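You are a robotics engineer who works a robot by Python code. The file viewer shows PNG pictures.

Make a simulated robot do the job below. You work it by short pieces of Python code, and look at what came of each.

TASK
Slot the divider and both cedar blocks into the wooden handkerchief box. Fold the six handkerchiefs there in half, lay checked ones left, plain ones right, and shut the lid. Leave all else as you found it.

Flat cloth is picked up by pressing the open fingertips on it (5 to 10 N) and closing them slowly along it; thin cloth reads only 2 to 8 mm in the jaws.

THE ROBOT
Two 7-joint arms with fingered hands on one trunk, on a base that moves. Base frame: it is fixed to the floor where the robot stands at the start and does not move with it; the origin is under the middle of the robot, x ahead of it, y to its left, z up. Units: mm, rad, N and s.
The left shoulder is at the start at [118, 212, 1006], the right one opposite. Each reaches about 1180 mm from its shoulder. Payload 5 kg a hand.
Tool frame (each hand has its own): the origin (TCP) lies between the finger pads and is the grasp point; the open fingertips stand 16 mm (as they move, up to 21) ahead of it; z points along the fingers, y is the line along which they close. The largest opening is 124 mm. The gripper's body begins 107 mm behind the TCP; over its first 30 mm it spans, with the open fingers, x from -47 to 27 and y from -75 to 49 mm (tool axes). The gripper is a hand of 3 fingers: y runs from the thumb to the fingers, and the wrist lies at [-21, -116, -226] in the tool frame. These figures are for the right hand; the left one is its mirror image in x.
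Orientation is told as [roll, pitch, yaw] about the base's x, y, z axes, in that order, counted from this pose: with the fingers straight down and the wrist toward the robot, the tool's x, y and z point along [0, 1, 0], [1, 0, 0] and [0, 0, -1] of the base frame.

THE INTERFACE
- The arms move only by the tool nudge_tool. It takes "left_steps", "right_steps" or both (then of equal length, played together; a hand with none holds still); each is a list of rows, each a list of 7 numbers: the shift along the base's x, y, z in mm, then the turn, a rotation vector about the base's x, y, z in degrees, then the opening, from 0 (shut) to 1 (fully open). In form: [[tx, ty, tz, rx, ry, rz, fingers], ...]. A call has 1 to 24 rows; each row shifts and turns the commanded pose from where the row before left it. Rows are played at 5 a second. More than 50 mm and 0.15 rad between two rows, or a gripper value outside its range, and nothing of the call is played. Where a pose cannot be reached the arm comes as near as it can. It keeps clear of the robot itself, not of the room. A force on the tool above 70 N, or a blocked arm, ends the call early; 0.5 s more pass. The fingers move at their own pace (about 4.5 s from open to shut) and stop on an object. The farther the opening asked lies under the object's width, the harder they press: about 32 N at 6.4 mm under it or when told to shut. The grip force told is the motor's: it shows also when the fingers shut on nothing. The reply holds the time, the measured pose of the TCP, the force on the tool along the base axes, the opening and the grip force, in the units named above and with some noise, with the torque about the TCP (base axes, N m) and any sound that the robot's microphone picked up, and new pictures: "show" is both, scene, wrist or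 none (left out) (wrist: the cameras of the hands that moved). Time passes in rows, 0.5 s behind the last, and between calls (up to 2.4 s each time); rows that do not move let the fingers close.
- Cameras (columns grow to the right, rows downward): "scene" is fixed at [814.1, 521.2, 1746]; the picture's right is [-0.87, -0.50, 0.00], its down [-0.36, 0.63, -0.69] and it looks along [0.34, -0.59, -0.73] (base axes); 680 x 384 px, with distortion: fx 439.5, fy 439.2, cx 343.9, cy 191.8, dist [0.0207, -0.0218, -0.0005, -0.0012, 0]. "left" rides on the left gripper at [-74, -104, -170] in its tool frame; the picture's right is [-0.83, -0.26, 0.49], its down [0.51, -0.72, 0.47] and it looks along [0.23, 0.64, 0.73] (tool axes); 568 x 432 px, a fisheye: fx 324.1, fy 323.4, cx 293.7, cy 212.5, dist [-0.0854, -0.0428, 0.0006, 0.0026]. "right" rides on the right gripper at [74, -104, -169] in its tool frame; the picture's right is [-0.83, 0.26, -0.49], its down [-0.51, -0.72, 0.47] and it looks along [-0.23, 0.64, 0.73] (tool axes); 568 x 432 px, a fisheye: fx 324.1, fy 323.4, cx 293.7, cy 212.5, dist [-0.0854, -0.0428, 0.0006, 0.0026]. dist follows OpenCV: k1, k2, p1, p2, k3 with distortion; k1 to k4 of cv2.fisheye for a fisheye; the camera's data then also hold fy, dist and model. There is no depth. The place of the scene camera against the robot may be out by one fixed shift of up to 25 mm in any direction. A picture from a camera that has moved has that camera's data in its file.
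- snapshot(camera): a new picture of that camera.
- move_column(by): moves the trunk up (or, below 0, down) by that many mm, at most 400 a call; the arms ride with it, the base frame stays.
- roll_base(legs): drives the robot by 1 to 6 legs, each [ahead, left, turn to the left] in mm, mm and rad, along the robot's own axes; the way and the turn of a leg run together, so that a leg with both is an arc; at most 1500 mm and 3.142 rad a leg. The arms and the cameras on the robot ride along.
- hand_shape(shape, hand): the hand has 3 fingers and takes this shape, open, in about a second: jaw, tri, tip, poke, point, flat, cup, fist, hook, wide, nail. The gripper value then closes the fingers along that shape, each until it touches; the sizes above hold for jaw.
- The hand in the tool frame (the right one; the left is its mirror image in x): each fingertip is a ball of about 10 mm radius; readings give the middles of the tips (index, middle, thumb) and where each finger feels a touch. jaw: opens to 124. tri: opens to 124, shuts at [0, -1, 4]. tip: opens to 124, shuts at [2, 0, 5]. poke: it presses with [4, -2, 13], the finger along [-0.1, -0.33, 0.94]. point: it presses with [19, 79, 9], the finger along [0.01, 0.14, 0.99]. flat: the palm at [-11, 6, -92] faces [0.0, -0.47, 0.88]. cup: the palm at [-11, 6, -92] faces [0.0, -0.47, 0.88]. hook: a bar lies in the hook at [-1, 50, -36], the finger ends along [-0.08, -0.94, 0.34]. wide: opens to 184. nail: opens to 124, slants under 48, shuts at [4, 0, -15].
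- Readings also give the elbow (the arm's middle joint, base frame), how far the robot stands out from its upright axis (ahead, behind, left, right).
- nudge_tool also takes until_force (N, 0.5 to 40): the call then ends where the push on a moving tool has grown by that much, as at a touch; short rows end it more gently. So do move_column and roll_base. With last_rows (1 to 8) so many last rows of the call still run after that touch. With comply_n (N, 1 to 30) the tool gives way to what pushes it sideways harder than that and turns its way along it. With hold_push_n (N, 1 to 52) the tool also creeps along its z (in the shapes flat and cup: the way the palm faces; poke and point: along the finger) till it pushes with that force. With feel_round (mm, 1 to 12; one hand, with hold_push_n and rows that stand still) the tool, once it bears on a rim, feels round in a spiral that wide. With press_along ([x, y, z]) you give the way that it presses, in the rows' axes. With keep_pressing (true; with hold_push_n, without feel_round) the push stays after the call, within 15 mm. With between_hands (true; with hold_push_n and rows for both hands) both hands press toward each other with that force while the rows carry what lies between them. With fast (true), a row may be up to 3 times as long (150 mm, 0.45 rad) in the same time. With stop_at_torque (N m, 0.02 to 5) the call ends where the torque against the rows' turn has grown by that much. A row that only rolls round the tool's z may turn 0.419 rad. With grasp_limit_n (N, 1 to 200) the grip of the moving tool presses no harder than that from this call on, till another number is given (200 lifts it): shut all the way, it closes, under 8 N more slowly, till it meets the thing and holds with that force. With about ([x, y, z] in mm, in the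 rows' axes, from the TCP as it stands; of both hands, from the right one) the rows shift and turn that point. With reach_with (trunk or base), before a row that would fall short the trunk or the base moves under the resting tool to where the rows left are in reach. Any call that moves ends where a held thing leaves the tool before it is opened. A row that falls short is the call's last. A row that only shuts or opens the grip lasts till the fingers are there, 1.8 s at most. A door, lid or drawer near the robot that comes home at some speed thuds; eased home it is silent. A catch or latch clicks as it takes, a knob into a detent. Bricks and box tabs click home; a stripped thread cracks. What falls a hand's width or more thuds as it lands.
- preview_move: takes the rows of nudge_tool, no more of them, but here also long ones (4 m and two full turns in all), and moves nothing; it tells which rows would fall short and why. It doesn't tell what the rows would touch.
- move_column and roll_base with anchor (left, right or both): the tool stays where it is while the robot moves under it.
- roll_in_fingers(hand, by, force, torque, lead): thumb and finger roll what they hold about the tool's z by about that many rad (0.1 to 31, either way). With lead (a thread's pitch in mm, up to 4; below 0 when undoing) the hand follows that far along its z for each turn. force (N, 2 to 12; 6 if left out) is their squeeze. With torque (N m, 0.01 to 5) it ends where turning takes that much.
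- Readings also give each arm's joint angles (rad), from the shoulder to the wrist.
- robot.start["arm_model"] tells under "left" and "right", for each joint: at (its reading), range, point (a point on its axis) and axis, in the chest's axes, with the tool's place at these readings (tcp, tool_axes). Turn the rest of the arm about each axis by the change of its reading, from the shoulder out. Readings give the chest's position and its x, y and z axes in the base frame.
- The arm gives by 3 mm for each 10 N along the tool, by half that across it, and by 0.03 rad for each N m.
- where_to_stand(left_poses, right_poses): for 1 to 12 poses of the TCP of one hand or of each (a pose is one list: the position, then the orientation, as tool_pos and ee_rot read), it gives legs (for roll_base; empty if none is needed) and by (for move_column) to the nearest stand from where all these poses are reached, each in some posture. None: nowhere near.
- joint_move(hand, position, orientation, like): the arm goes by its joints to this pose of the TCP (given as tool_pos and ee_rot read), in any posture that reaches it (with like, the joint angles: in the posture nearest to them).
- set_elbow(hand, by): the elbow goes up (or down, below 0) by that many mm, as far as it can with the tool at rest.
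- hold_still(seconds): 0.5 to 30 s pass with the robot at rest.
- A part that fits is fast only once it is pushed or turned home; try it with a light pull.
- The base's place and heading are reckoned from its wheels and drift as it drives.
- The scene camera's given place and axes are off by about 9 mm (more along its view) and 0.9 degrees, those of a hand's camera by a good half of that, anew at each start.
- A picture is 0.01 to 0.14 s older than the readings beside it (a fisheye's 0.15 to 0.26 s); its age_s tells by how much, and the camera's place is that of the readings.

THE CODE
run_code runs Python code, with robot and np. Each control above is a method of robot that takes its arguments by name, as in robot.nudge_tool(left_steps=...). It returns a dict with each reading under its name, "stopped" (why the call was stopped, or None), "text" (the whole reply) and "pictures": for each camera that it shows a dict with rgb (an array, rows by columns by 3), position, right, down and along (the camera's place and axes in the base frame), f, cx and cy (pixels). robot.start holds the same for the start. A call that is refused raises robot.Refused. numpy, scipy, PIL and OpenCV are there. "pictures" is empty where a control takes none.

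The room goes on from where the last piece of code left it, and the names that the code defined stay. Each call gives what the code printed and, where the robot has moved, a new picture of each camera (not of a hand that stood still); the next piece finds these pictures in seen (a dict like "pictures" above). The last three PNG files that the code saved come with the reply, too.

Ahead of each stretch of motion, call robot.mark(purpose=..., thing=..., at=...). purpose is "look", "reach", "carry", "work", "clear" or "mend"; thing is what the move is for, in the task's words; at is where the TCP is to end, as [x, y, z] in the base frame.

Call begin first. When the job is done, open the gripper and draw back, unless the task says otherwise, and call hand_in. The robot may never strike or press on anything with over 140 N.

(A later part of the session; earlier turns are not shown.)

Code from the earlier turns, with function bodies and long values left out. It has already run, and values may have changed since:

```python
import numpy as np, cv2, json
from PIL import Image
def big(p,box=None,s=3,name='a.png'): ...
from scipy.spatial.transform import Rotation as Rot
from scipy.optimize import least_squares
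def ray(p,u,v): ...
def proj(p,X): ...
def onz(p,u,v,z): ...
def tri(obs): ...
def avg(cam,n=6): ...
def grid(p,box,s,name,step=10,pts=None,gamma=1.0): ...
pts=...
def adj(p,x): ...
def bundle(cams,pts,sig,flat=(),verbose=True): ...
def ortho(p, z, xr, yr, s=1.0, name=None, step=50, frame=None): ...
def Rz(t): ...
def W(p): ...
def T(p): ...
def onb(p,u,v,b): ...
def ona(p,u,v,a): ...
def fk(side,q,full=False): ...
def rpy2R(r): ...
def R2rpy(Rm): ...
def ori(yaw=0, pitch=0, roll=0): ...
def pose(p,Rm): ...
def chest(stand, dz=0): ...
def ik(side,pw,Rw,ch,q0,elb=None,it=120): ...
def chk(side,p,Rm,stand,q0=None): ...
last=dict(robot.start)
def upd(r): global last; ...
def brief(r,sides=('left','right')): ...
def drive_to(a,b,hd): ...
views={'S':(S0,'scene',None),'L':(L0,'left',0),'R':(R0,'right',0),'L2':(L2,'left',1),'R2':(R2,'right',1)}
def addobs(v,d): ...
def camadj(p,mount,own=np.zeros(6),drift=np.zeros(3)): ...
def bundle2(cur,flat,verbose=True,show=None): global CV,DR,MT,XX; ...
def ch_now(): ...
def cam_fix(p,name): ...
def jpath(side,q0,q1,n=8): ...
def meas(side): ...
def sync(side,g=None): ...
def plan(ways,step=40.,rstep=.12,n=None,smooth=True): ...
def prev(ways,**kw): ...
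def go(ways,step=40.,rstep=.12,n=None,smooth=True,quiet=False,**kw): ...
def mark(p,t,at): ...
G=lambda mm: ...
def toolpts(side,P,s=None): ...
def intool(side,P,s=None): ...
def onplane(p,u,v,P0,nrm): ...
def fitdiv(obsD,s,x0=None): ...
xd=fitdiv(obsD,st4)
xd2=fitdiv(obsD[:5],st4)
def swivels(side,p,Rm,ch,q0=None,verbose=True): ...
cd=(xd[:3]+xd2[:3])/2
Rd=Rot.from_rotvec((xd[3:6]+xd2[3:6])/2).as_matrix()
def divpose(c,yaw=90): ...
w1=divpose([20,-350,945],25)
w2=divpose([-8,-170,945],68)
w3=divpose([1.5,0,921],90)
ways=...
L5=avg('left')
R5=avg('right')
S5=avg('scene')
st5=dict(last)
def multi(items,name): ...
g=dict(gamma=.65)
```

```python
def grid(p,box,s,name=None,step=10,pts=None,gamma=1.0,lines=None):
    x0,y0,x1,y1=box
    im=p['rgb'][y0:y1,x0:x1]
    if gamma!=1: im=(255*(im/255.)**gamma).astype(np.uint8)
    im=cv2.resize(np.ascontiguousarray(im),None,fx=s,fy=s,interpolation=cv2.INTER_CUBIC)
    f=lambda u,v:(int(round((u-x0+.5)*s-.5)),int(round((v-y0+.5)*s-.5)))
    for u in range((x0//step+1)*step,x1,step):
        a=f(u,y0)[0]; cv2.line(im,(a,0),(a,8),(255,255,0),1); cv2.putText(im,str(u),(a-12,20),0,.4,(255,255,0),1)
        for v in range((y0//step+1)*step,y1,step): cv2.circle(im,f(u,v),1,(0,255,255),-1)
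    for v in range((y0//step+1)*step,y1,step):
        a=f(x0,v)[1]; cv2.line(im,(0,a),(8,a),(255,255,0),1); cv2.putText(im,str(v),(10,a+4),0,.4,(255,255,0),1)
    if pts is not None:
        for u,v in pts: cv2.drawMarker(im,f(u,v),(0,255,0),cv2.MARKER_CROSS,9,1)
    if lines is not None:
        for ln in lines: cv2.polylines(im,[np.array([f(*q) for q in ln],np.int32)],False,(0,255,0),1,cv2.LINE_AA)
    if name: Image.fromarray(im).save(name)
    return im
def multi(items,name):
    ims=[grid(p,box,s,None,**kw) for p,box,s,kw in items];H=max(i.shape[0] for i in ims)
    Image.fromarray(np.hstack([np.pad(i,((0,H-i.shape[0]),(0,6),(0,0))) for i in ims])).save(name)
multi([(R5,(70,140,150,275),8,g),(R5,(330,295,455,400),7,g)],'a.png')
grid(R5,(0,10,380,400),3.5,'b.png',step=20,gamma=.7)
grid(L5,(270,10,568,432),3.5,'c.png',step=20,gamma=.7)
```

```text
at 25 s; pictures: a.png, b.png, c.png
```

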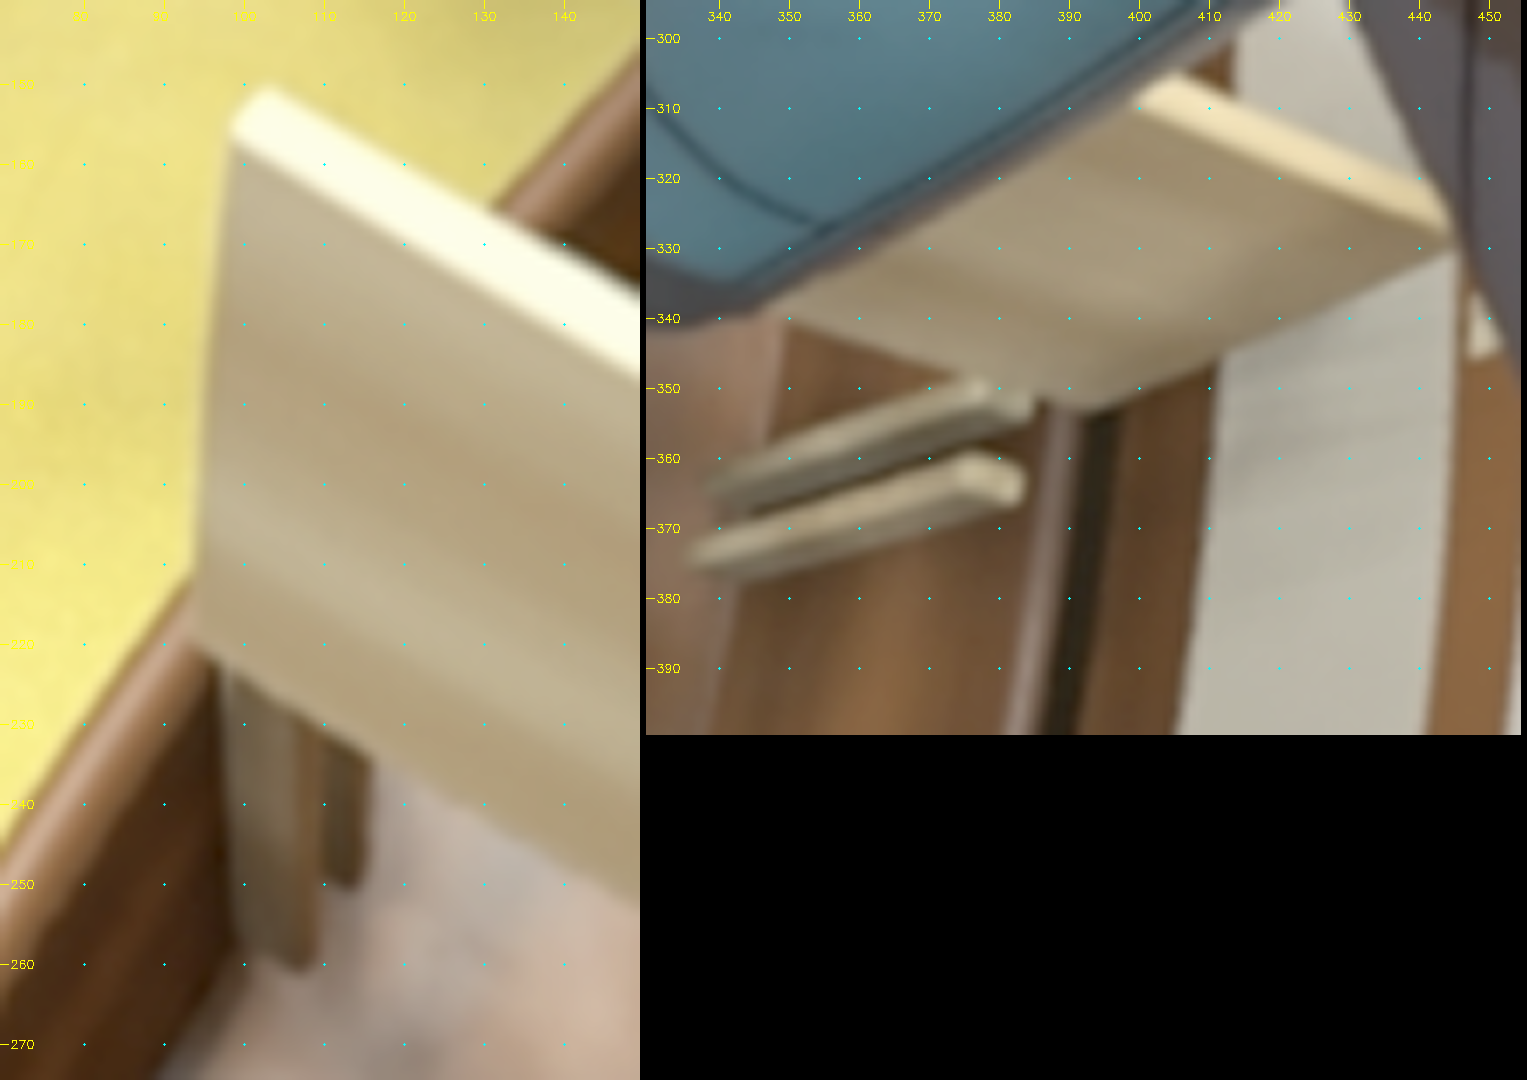

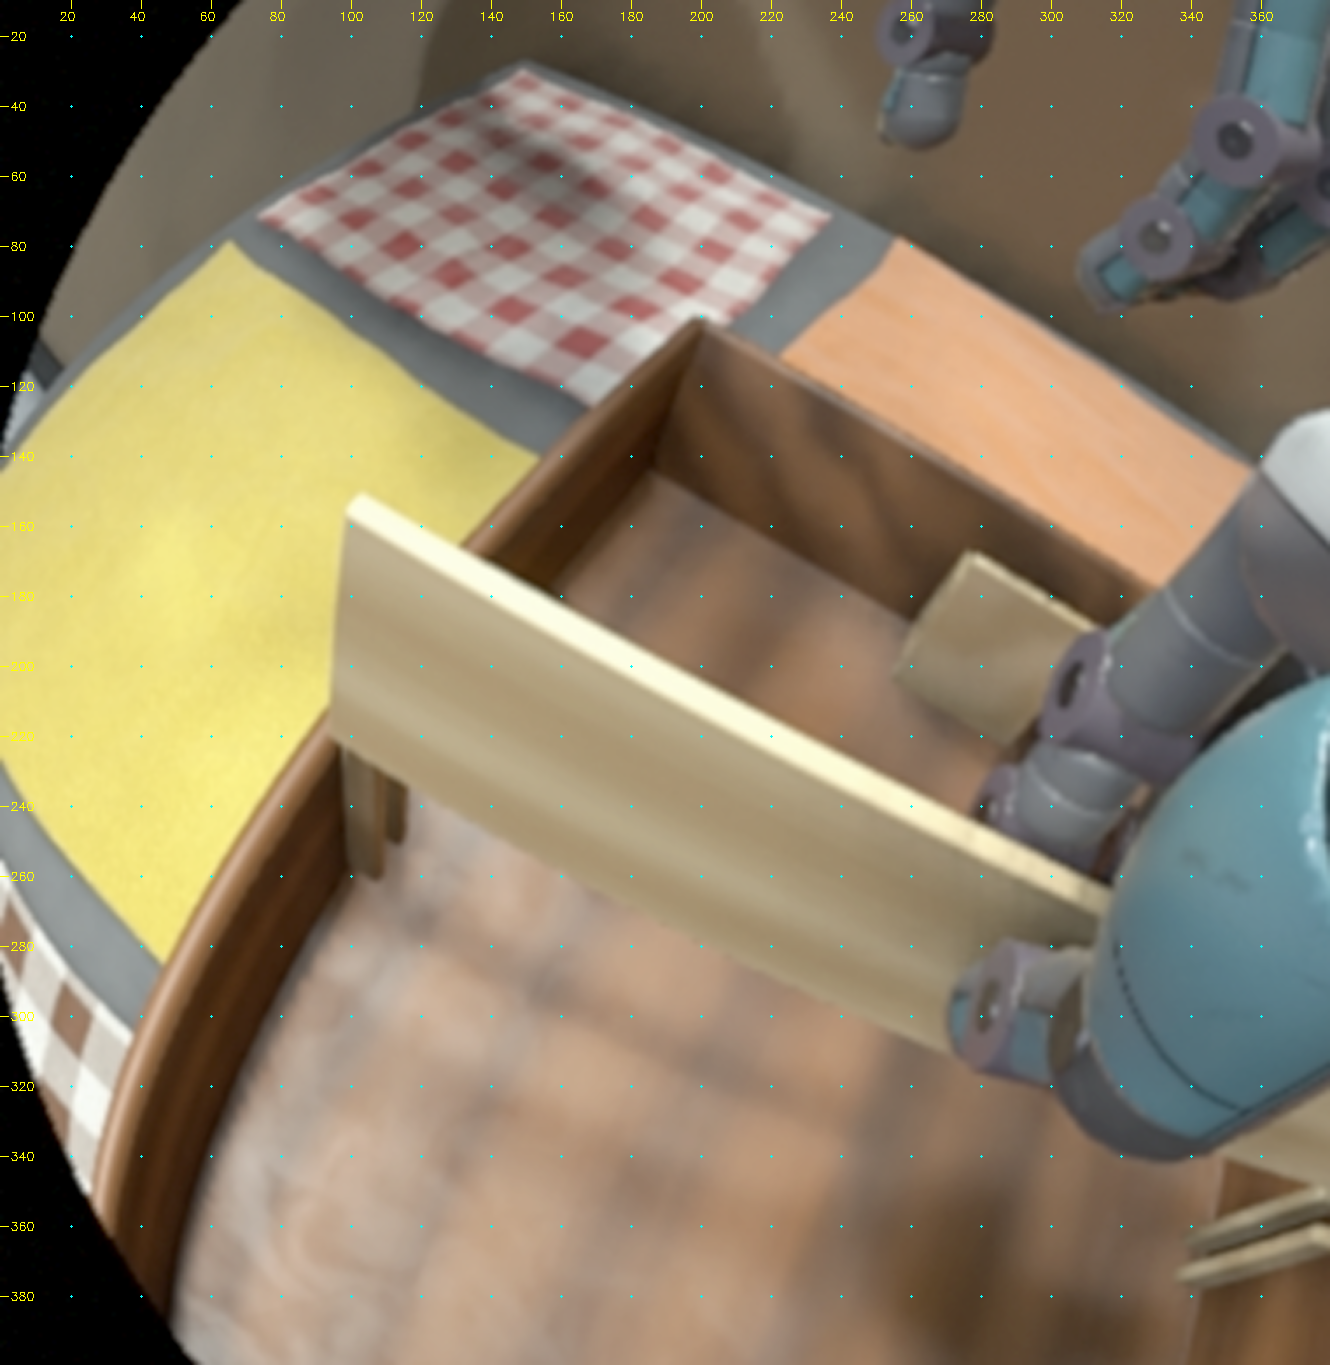

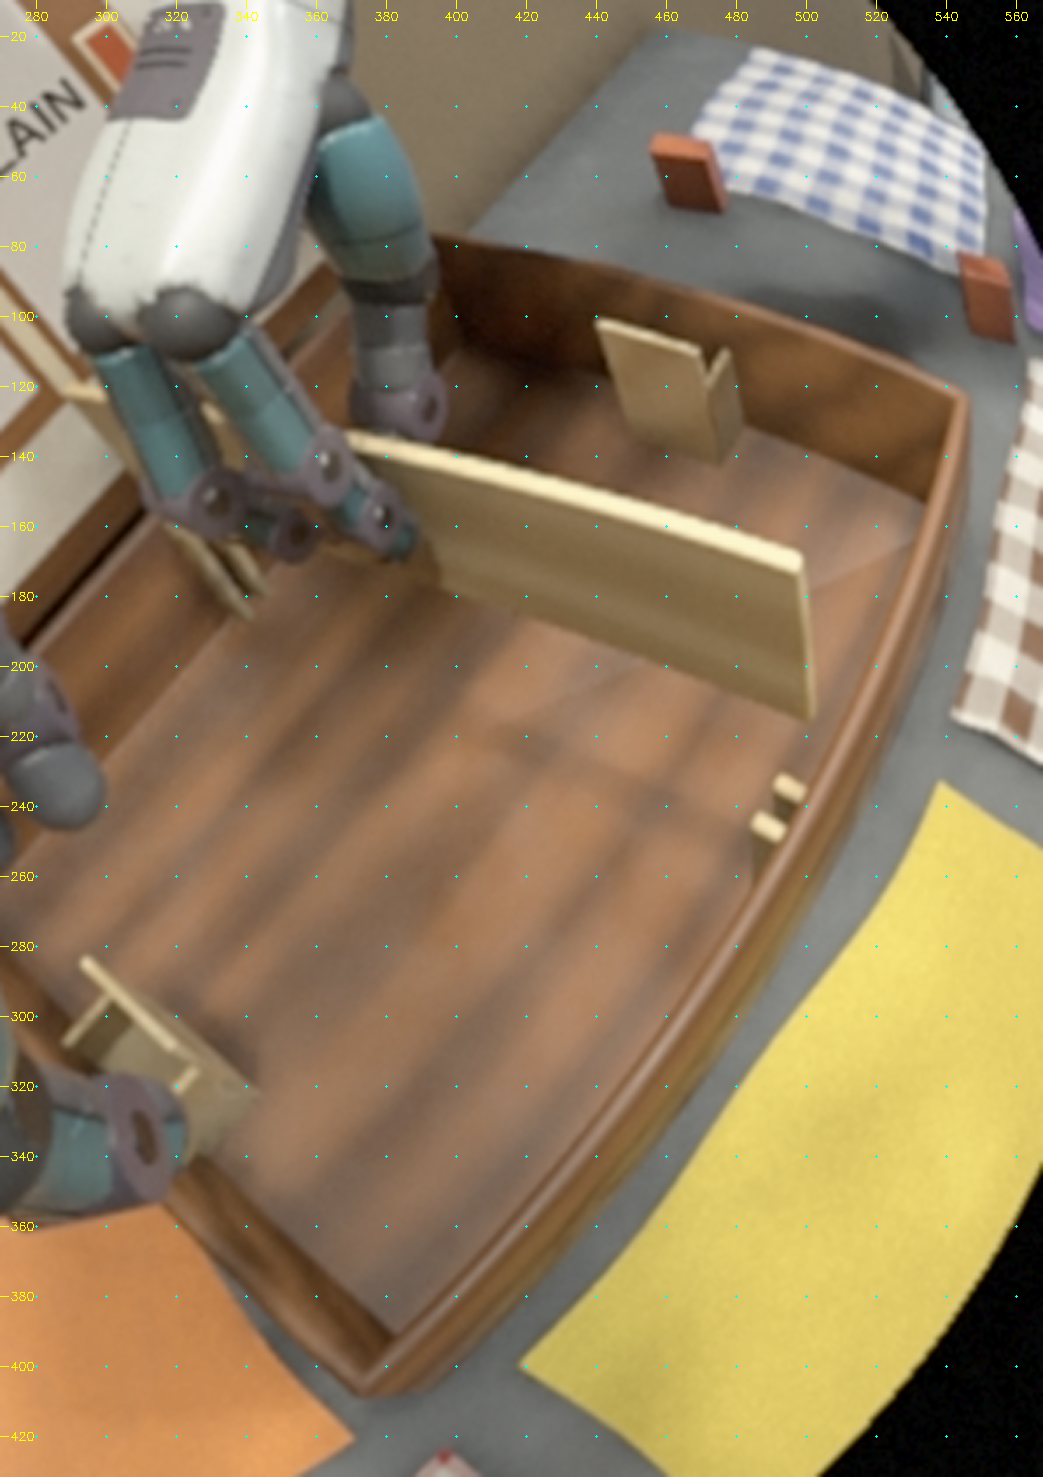

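```python
views['L5']=(L5,'left',1);views['R5']=(R5,'right',1)
addobs('L5',dict(rib_fl=(489,245.5),rib_fr=(495,234.5),box_frt=(546.5,122),box_flt=(374.5,407.5),ye_fr=(538,232.5),ye_fl=(417.7,399.5),br_fl=(541,214.5),or_nr=(371,421),pkR_far=(440.7,101.5),pkL_far=(293.5,284),bA_fl=(455.5,53),
   d5_ftl=(497.3,173.3),d5_ftr=(499,167.5),d5_fbl=(501,216),d5_btl=(289,123.3),pkL_near=(319,309.5)))
addobs('S',dict(box_flt=(227.7,325),ye_fl=(248.5,338),or_nr=(222,350),d5_ftl=(291.8,236),d5_ftr=(293.5,234.2),d5_fbl=(295.3,253.3),d5_btl=(205.3,181.7),pkL_near=(204,281)))
addobs('R5',dict(box_flt=(199.5,100),rib_br=(379,363),rib_bl=(380,352),d5_ftl=(103,150),d5_ftr=(98,155.5),pkL_near=(277.5,167.5)))
flat=[n for n in pts if n[:3] in('br_','pu_','bl_','ye_','or_')]
bundle2(1,flat,show=['rib','box','d5','pk'])
r5,l5,s5=CV['R5'],CV['L5'],CV['S']
obs=[(r5,(1,1,-1),(103,150),1),(r5,(1,-1,-1),(98,155.5),1),(r5,(1,-1,1),(93.3,220),1),(r5,(-1,-1,1),(393.5,353.7),1),(r5,(-1,-1,-1),(446.5,329.5),.7),
 (l5,(1,1,-1),(497.3,173.3),1),(l5,(1,-1,-1),(499,167.5),1),(l5,(1,1,1),(501,216),1),(l5,(-1,1,-1),(289,123.3),.7),
 (s5,(1,1,-1),(291.8,236),1),(s5,(1,-1,-1),(293.5,234.2),1),(s5,(1,1,1),(295.3,253.3),1),(s5,(-1,1,-1),(205.3,181.7),.7),(s5,(-1,1,1),(211.7,199.7),.5)]
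xd5=fitdiv(obs,st5)
def divends(x,s=None):
    Rm=Rot.from_rotvec(x[3:6]).as_matrix()
    return {n:T(toolpts('right',x[:3]+Rm@(np.array(sg)*x[6:9]/2),s)) for n,sg in dict(fb=(1,0,1),bb=(-1,0,1),ft=(1,0,-1),bt=(-1,0,-1)).items()}
print(divends(xd5,st5))
print('front wall inner, top edge',[T(onz(l5,*uv,871)) for uv in [(500,236),(494,247),(513,205)]],'outer',[T(onz(l5,*uv,871)) for uv in [(504,237.5),(497,250)]])
print('back wall inner',[T(onz(r5,*uv,871)) for uv in [(385.7,360),(381,395)]],'outer',[T(onz(r5,*uv,871)) for uv in [(391,360),(385.7,395)]])
print('front wall inner R',[T(onz(r5,*uv,871)) for uv in [(95.5,222),(81,240)]],'outer',[T(onz(r5,*uv,871)) for uv in [(93,211.5),(73.5,240)]])
```

```text
scene [14.6 18.4  0.7] [-0.91, -0.4, 0.38]
left [ 0.4  4.4 -3. ] [0.18, -0.05, 0.3]
right [3.2 0.2 0.8] [-0.41, -0.03, 0.36]
drift 0 [0.7 0.6] 0.21
S [-0.27, 0.05, -0.18, 0.08, -0.01, -0.0]
L [-0.76, 0.17, -0.32, 0.04, 0.04, 0.05]
R [0.78, -0.15, -0.08, 0.04, -0.08, -0.11]
L2 [0.31, 1.44, 0.35, 0.01, -0.1, 0.07]
R2 [0.71, 0.29, 1.35, 0.06, -0.12, 0.09]
R3 [0.16, -0.56, -1.05, 0.08, 0.07, -0.24]
L5 [-1.9, -0.22, -0.1, 0.02, 0.01, -0.23]
R5 [0.81, -0.96, 0.07, -0.2, -0.03, 0.1]
box_frb [-155.4 -194.8  794.6] {'S': 0.1, 'L': 0.1, 'R': 0.3}
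box_frt [-154.4 -196.8  870.3] {'S': 0.9, 'L': 0.1, 'R': 0.7, 'L2': 0.1, 'L5': 0.1}
rib_bl [143.2   9.8 866.3] {'S': 0.6, 'L': 0.4, 'R5': 0.3}
rib_br [142.9  -3.9 867.3] {'S': 0.3, 'L': 0.6, 'R5': 0.2}
rib_fl [-139.8   10.1  866.4] {'S': 0.4, 'L': 0.9, 'L5': 0.4}
rib_fr [-139.8   -3.9  866.3] {'S': 0.4, 'L': 0.4, 'L5': 0.3}
pkR_far [  24.6 -160.7  867.5] {'S': 0.2, 'L': 0.0, 'L2': 0.1, 'L5': 0.2}
pkL_far [ 24.5 165.1 868.1] {'S': 0.2, 'L': 0.1, 'L5': 0.2}
box_brt [ 153.7 -197.9  868.8] {'L2': 0.3, 'R2': 1.1, 'S': 0.5}
box_blt [150.9 201.9 870.6] {'S': 0.3, 'L': 0.3}
box_flt [-152.   199.6  871.1] {'L5': 0.4, 'S': 0.3, 'R5': 0.4}
d5_ftl [-140.2  -10.7  955.6] {'L5': 0.2, 'S': 0.7, 'R5': 0.1}
d5_ftr [-139.6  -16.6  956.2] {'L5': 0.2, 'S': 0.9, 'R5': 0.1}
d5_fbl [-144.1   -9.4  895.9] {'L5': 0.3, 'S': 1.1}
d5_btl [152.2   8.2 941.2] {'L5': 0.6, 'S': 1.4}
pkL_near [-26.6 166.  869.2] {'L5': 0.2, 'S': 0.4, 'R5': 0.2}
z 795.0734362560448
[ 0.6 -6.  15. ] [ 7.8  0.1 -3.4] [287.3   5.9  67.3] [ 0.2 -0.  -0.   0.3 -0.2 -0.4 -1.3  0.3  0.3 -0.1 -0.1  0.2  0.2  0.5
 -0.6  0.3 -1.6 -1.5  0.3 -0.7  0.4 -0.7  0.8 -0.9 -1.2  0.2 -0.3 -0.
 -0.1 -0.1 -0.7]
{'fb': array([-141.2,  -16.2,  888.5]), 'bb': array([145.2,   6.2, 882.3]), 'ft': array([-139.9,  -13.6,  955.7]), 'bt': array([146.5,   8.8, 949.5])}
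front wall inner, top edge [array([-147.1,   -2.6,  871. ]), array([-147. ,   11.1,  871. ]), array([-144.8,  -42.5,  871. ])] outer [array([-152.2,   -3.4,  871. ]), array([-151.8,   12.3,  871. ])]
back wall inner [array([148.1,   0.4, 871. ]), array([149.1, -39.7, 871. ])] outer [array([155.8,   2.4, 871. ]), array([155.6, -38.5, 871. ])]
front wall inner R [array([-144.6,  -11. ,  871. ]), array([-146.1,  -32.4,  871. ])] outer [array([-152.5,   -4.5,  871. ]), array([-151.9,  -36.7,  871. ])]
at 25 s; pictures: none, as the robot has not moved
```

```python
cd=xd5[:3];Rd=Rot.from_rotvec(xd5[3:6]).as_matrix()
w=divpose([1,3,876+33.7],90)
r=go({'right':[(*w,0)]},n=[4]);print(r['right_fingertips'])
L6=avg('left');R6=avg('right');S6=avg('scene');st6=dict(last)
def boxlines(x,s,cam):
    Rm=Rot.from_rotvec(x[3:6]).as_matrix();out=[]
    import itertools
    for ax in range(3):
        for s1,s2 in itertools.product((-1,1),(-1,1)):
            t=np.linspace(-1,1,20 if ax==0 else 3);Pp=np.zeros((len(t),3));o=[i for i in range(3) if i!=ax];Pp[:,ax]=t;Pp[:,o[0]]=s1;Pp[:,o[1]]=s2
            out.append(proj(cam,toolpts('right',x[:3]+(Pp*x[6:9]/2)@Rm.T,s)))
    return out
multi([(R6,(70,140,150,275),8,g),(R6,(330,295,455,400),7,g)],'a.png')
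multi([(L6,(455,160,535,275),8,g),(L6,(280,105,370,195),9,g)],'b.png')
multi([(S6,(265,230,315,280),14,g),(S6,(195,170,245,230),14,g)],'c.png')
```

```text
t 26.0 stopped: None
  r T [  2.3   6.5 925.2] rpy [ 0.2 -7.9 86.6] F [ 0.2  0.2 -0.5] open 0.0 grip 32.4 elb [-247. -472. 1001.] q [1.95, 0.14, -1.08, 1.24, 1.57, -1.22, -0.53]
   | right_touch: [[7.9, 1.1, 3.9], [-15.1, 1.2, 4.9], [-0.8, -5.7, 2.9]]
   | right joints allow a turn about the tool's z of: [3.491, -1.222]
[[8.1, 6.6, 5.0], [-15.8, 7.6, 3.8], [-0.2, -12.8, 3.4]]
at 26 s; pictures: scene, right, a.png, b.png, c.png
```

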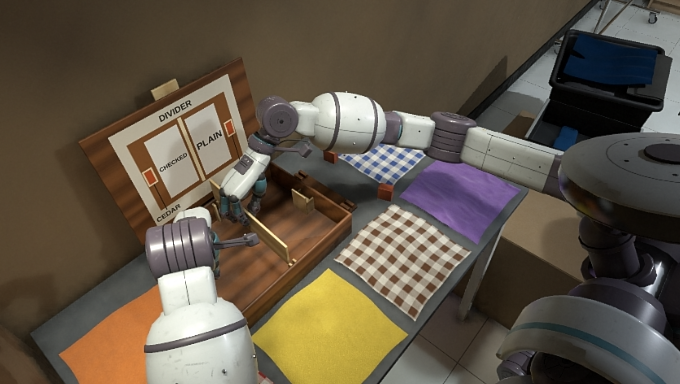

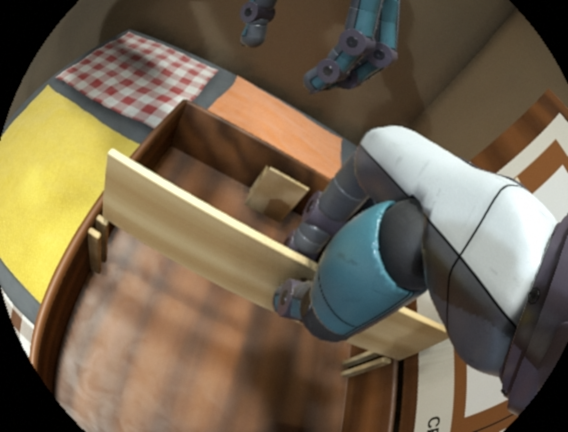

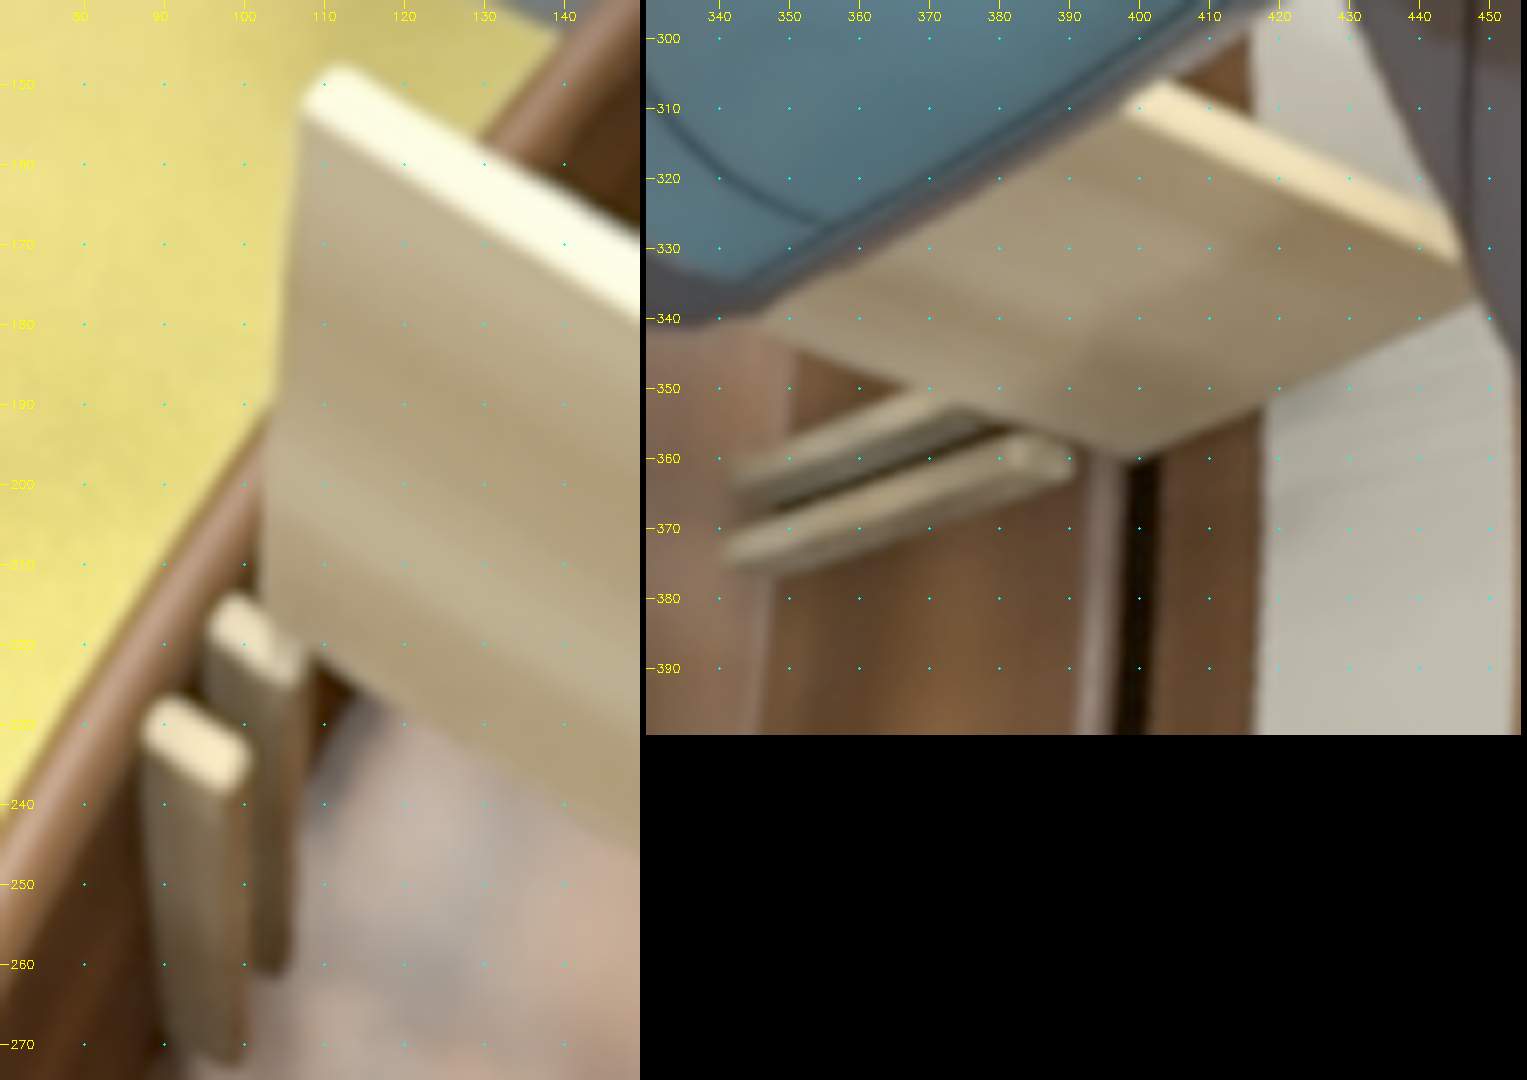

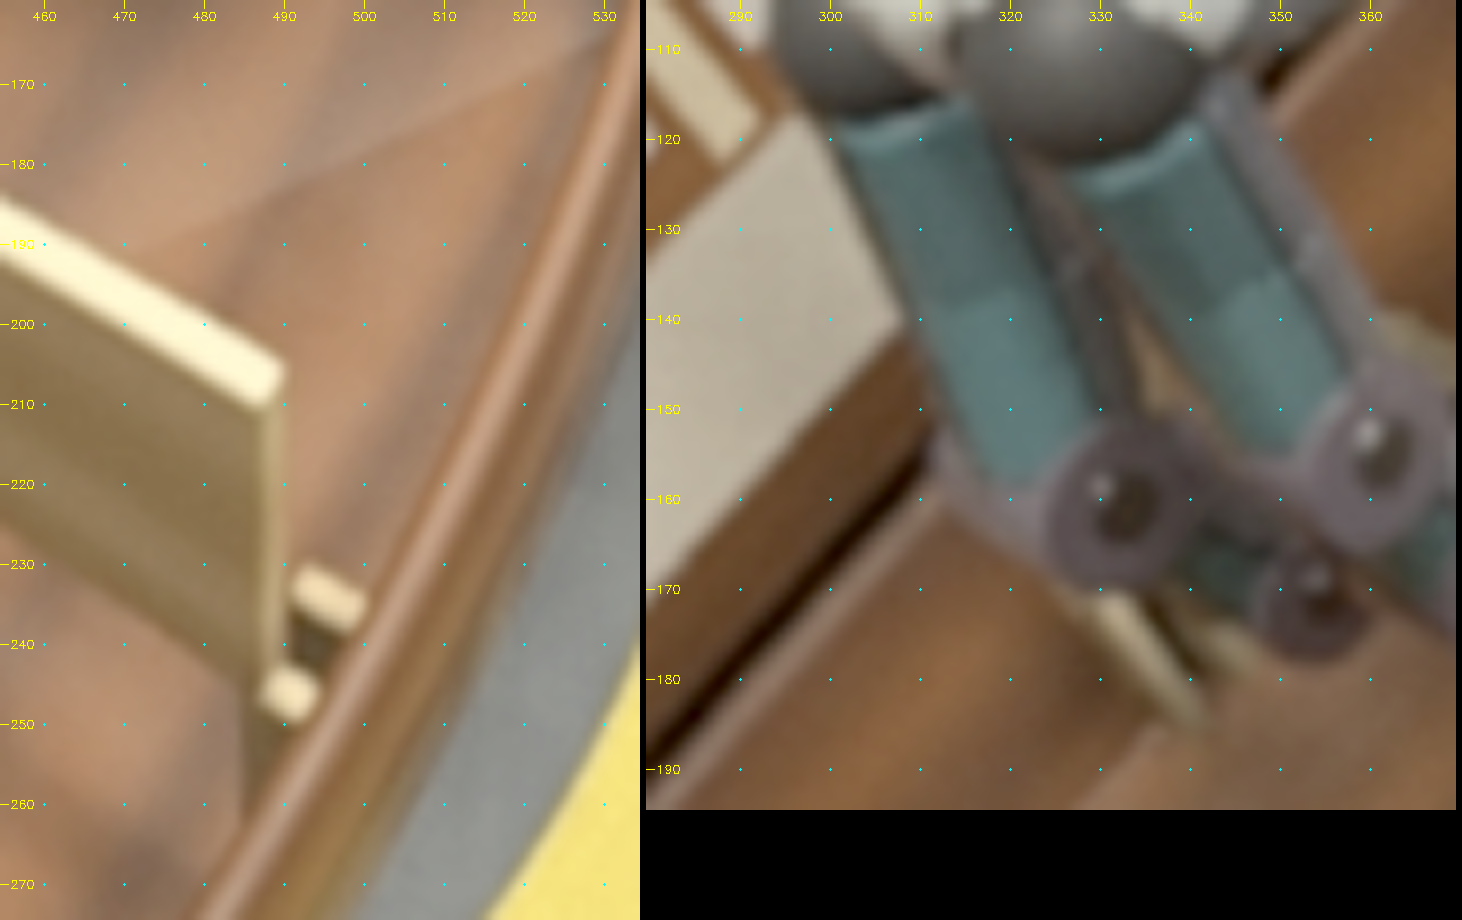

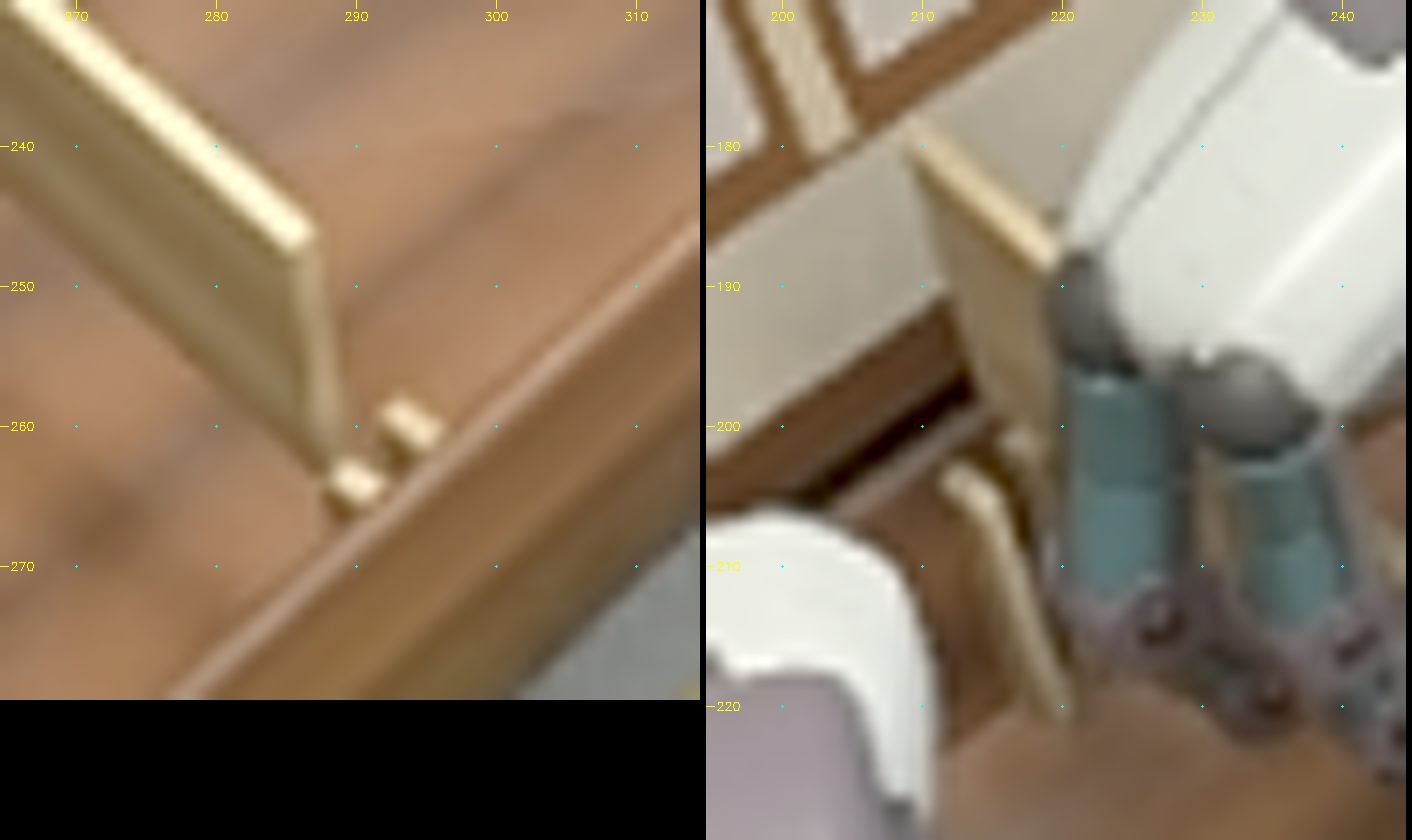

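```python
def locate(p,name,obs,sp=2.,sr=.25,verbose=True):
    """pose of one picture from known landmarks"""
    def res(x):
        c=camadj(p,MT[name],x*np.r_[1,1,1,[np.pi/180]*3])
        return np.r_[x/[sp,sp,sp,sr,sr,sr],np.concatenate([(proj(c,XX[n] if isinstance(n,str) else W(n))[0]-uv)/.5 for n,uv in obs])]
    f=least_squares(res,np.zeros(6))
    if verbose: print('cam',f.x.round(2).tolist(),'res',(f.fun[6:]*.5).round(1).tolist())
    return camadj(p,MT[name],f.x*np.r_[1,1,1,[np.pi/180]*3])
r6=locate(R6,'right',[('rib_fr',(94,232.5)),('rib_fl',(101.3,219.7)),('rib_br',(386,360)),('box_flt',(186,100))])
obs=[(r6,(1,1,-1),(112,147),1),(r6,(1,-1,-1),(107,152.3),1),(r6,(1,-1,1),(101.7,216.5),.5),(r6,(-1,-1,1),(399.5,361),1),(r6,(-1,-1,-1),(452,335.7),.7),
 (l5,(1,1,-1),(487.5,210.7),1),(l5,(1,-1,-1),(490.3,205),1),(l5,(1,1,1),(487.3,246),.5),
 (s5,(1,1,-1),(285.3,247.8),1),(s5,(1,-1,-1),(287.2,246),1),(s5,(1,1,1),(287.3,263.5),.7),(s5,(-1,1,-1),(208.5,180),.7)]
xd6=fitdiv(obs,st6);print(divends(xd6,st6))
Rn=avg('right');print(np.abs(Rn['rgb'].astype(int)-R6['rgb']).max())
multi([(R6,(70,130,150,275),6,g),(Rn,(70,130,150,275),6,g),(seen['right'],(70,130,150,275),6,g)],'a.png')
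```

```text
cam [0.71, -0.43, -0.55, -0.1, 0.1, 0.33] res [0.3, -0.0, 1.1, -0.2, 0.1, 0.7, -1.6, -0.5]
[-0.5 -4.9 14.9] [ 8.2 -2.1 -0.2] [287.7   5.9  67.2] [ 0.3  0.1 -0.1  0.  -0.   0.1 -0.8  0.1  1.  -0.2 -0.1 -0.2  0.4  0.1
 -0.2  0.3 -0.3 -0.1 -0.1  0.   0.3  0.3 -0.1 -0.2  0.1 -0.1 -0.8]
{'fb': array([-139.9,   11.8,  871.5]), 'bb': array([147.2,  -4.8, 880.8]), 'ft': array([-142. ,   12.3,  938.7]), 'bt': array([145. ,  -4.4, 948. ])}
3
at 26 s; pictures: a.png
```

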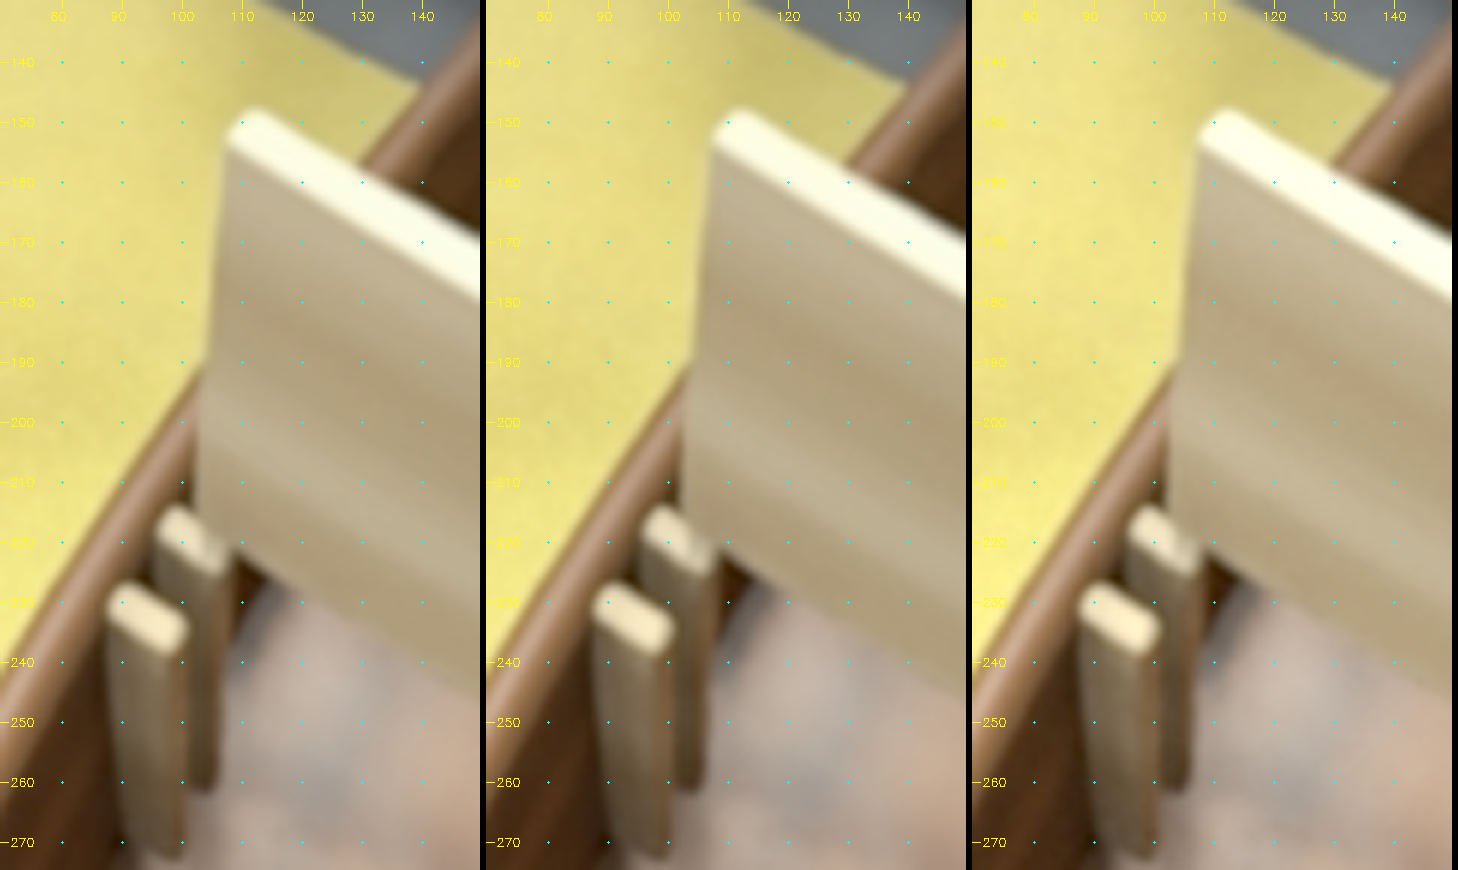

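```python
def corner(p):
    im=p['rgb'][130:175,85:135].astype(float);m=(im[...,2]>185)&(im[...,0]>225)
    v,u=np.nonzero(m);k=np.argsort(u+.55*v)[:14];return np.array([u[k].mean()+85,v[k].mean()+130])
print(corner(R5),corner(R6))
for i in range(4):
    r=upd(robot.hold_still(seconds=.5));p=robot.snapshot(camera='right')['pictures']['right']
    print(r['t'],corner(p),r['right_opening'],r['right_fingertips'],r['right_ft_force'])
```

```text
[101.4 154.2] [110.8 151.5]
26.5 [110.4 151.2] 0.0 [[8.1, 6.6, 5.0], [-15.8, 7.6, 3.8], [-0.2, -12.8, 3.4]] [0.2, 0.1, -0.6]
27.0 [110.9 151.7] 0.0 [[8.1, 6.6, 5.0], [-15.8, 7.6, 3.8], [-0.2, -12.8, 3.4]] [0.1, 0.2, -0.6]
27.5 [110.5 151.2] 0.0 [[8.1, 6.6, 5.0], [-15.8, 7.6, 3.8], [-0.2, -12.8, 3.4]] [0.2, 0.3, -0.6]
28.1 [113.8 148.7] 0.0 [[6.1, 7.4, 4.7], [-14.6, 7.2, 3.2], [-0.2, -12.8, 3.4]] [0.2, -0.1, -0.8]
at 28 s; pictures: scene
```

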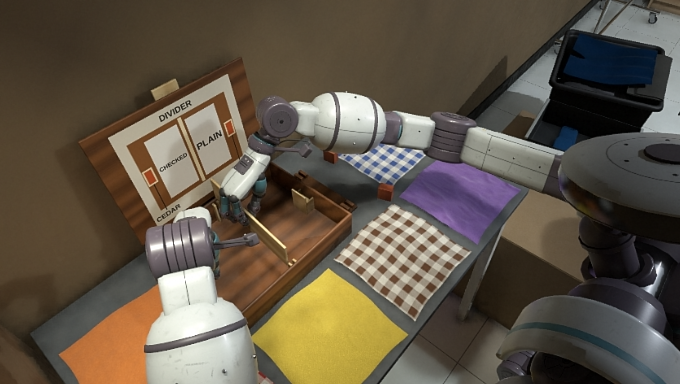

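```python
r=go({'right':[(None,None,0)]},n=[3],grasp_limit_n=14)
p=robot.snapshot(camera='right')['pictures']['right'];print(corner(p),r['right_fingertips'])
for i in range(2):
    r=upd(robot.hold_still(seconds=1.));p=robot.snapshot(camera='right')['pictures']['right']
    print(r['t'],corner(p),r['right_opening'],r['right_finger_force'],r['right_fingertips'],r['right_ft_force'])
L6=avg('left');R6=avg('right');S6=avg('scene');st6=dict(last)
def look3():
    multi([(R6,(70,140,150,275),8,g),(R6,(330,295,455,400),7,g)],'a.png')
    multi([(L6,(455,170,525,270),8,g),(S6,(265,230,310,280),11,g),(S6,(195,170,235,230),11,g)],'b.png')
look3()
```

```text
t 29.1 stopped: None
  r T [  2.1   6.7 925.2] rpy [ 0.2 -8.  86.7] F [ 0.1  0.1 -0.5] open 2.5 grip 14.8 elb [-247. -472. 1001.] q [1.95, 0.14, -1.08, 1.24, 1.57, -1.22, -0.53]
   | left_mean force: [-0.11, -0.12, 0.02]
   | right_mean force: [0.19, 0.09, -0.58]
   | right_touch: [[7.8, -0.3, 3.6], [-16.0, 1.4, 4.0], [0.5, -5.5, 3.9]]
   | right joints allow a turn about the tool's z of: [3.491, -1.222]
[110.5 148.2] [[8.9, 7.4, 5.2], [-16.5, 7.5, 4.0], [1.4, -13.2, 3.3]]
30.1 [108.4 149.4] 2.2 14.0 [[8.9, 7.4, 5.2], [-16.2, 8.1, 4.6], [1.4, -13.2, 3.3]] [0.1, 0.0, -0.6]
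31.1 [108.2 149.1] 2.2 13.7 [[8.9, 7.4, 5.2], [-16.2, 8.1, 4.6], [1.4, -13.2, 3.3]] [0.2, 0.2, -0.5]
at 31 s; pictures: scene, a.png, b.png
```

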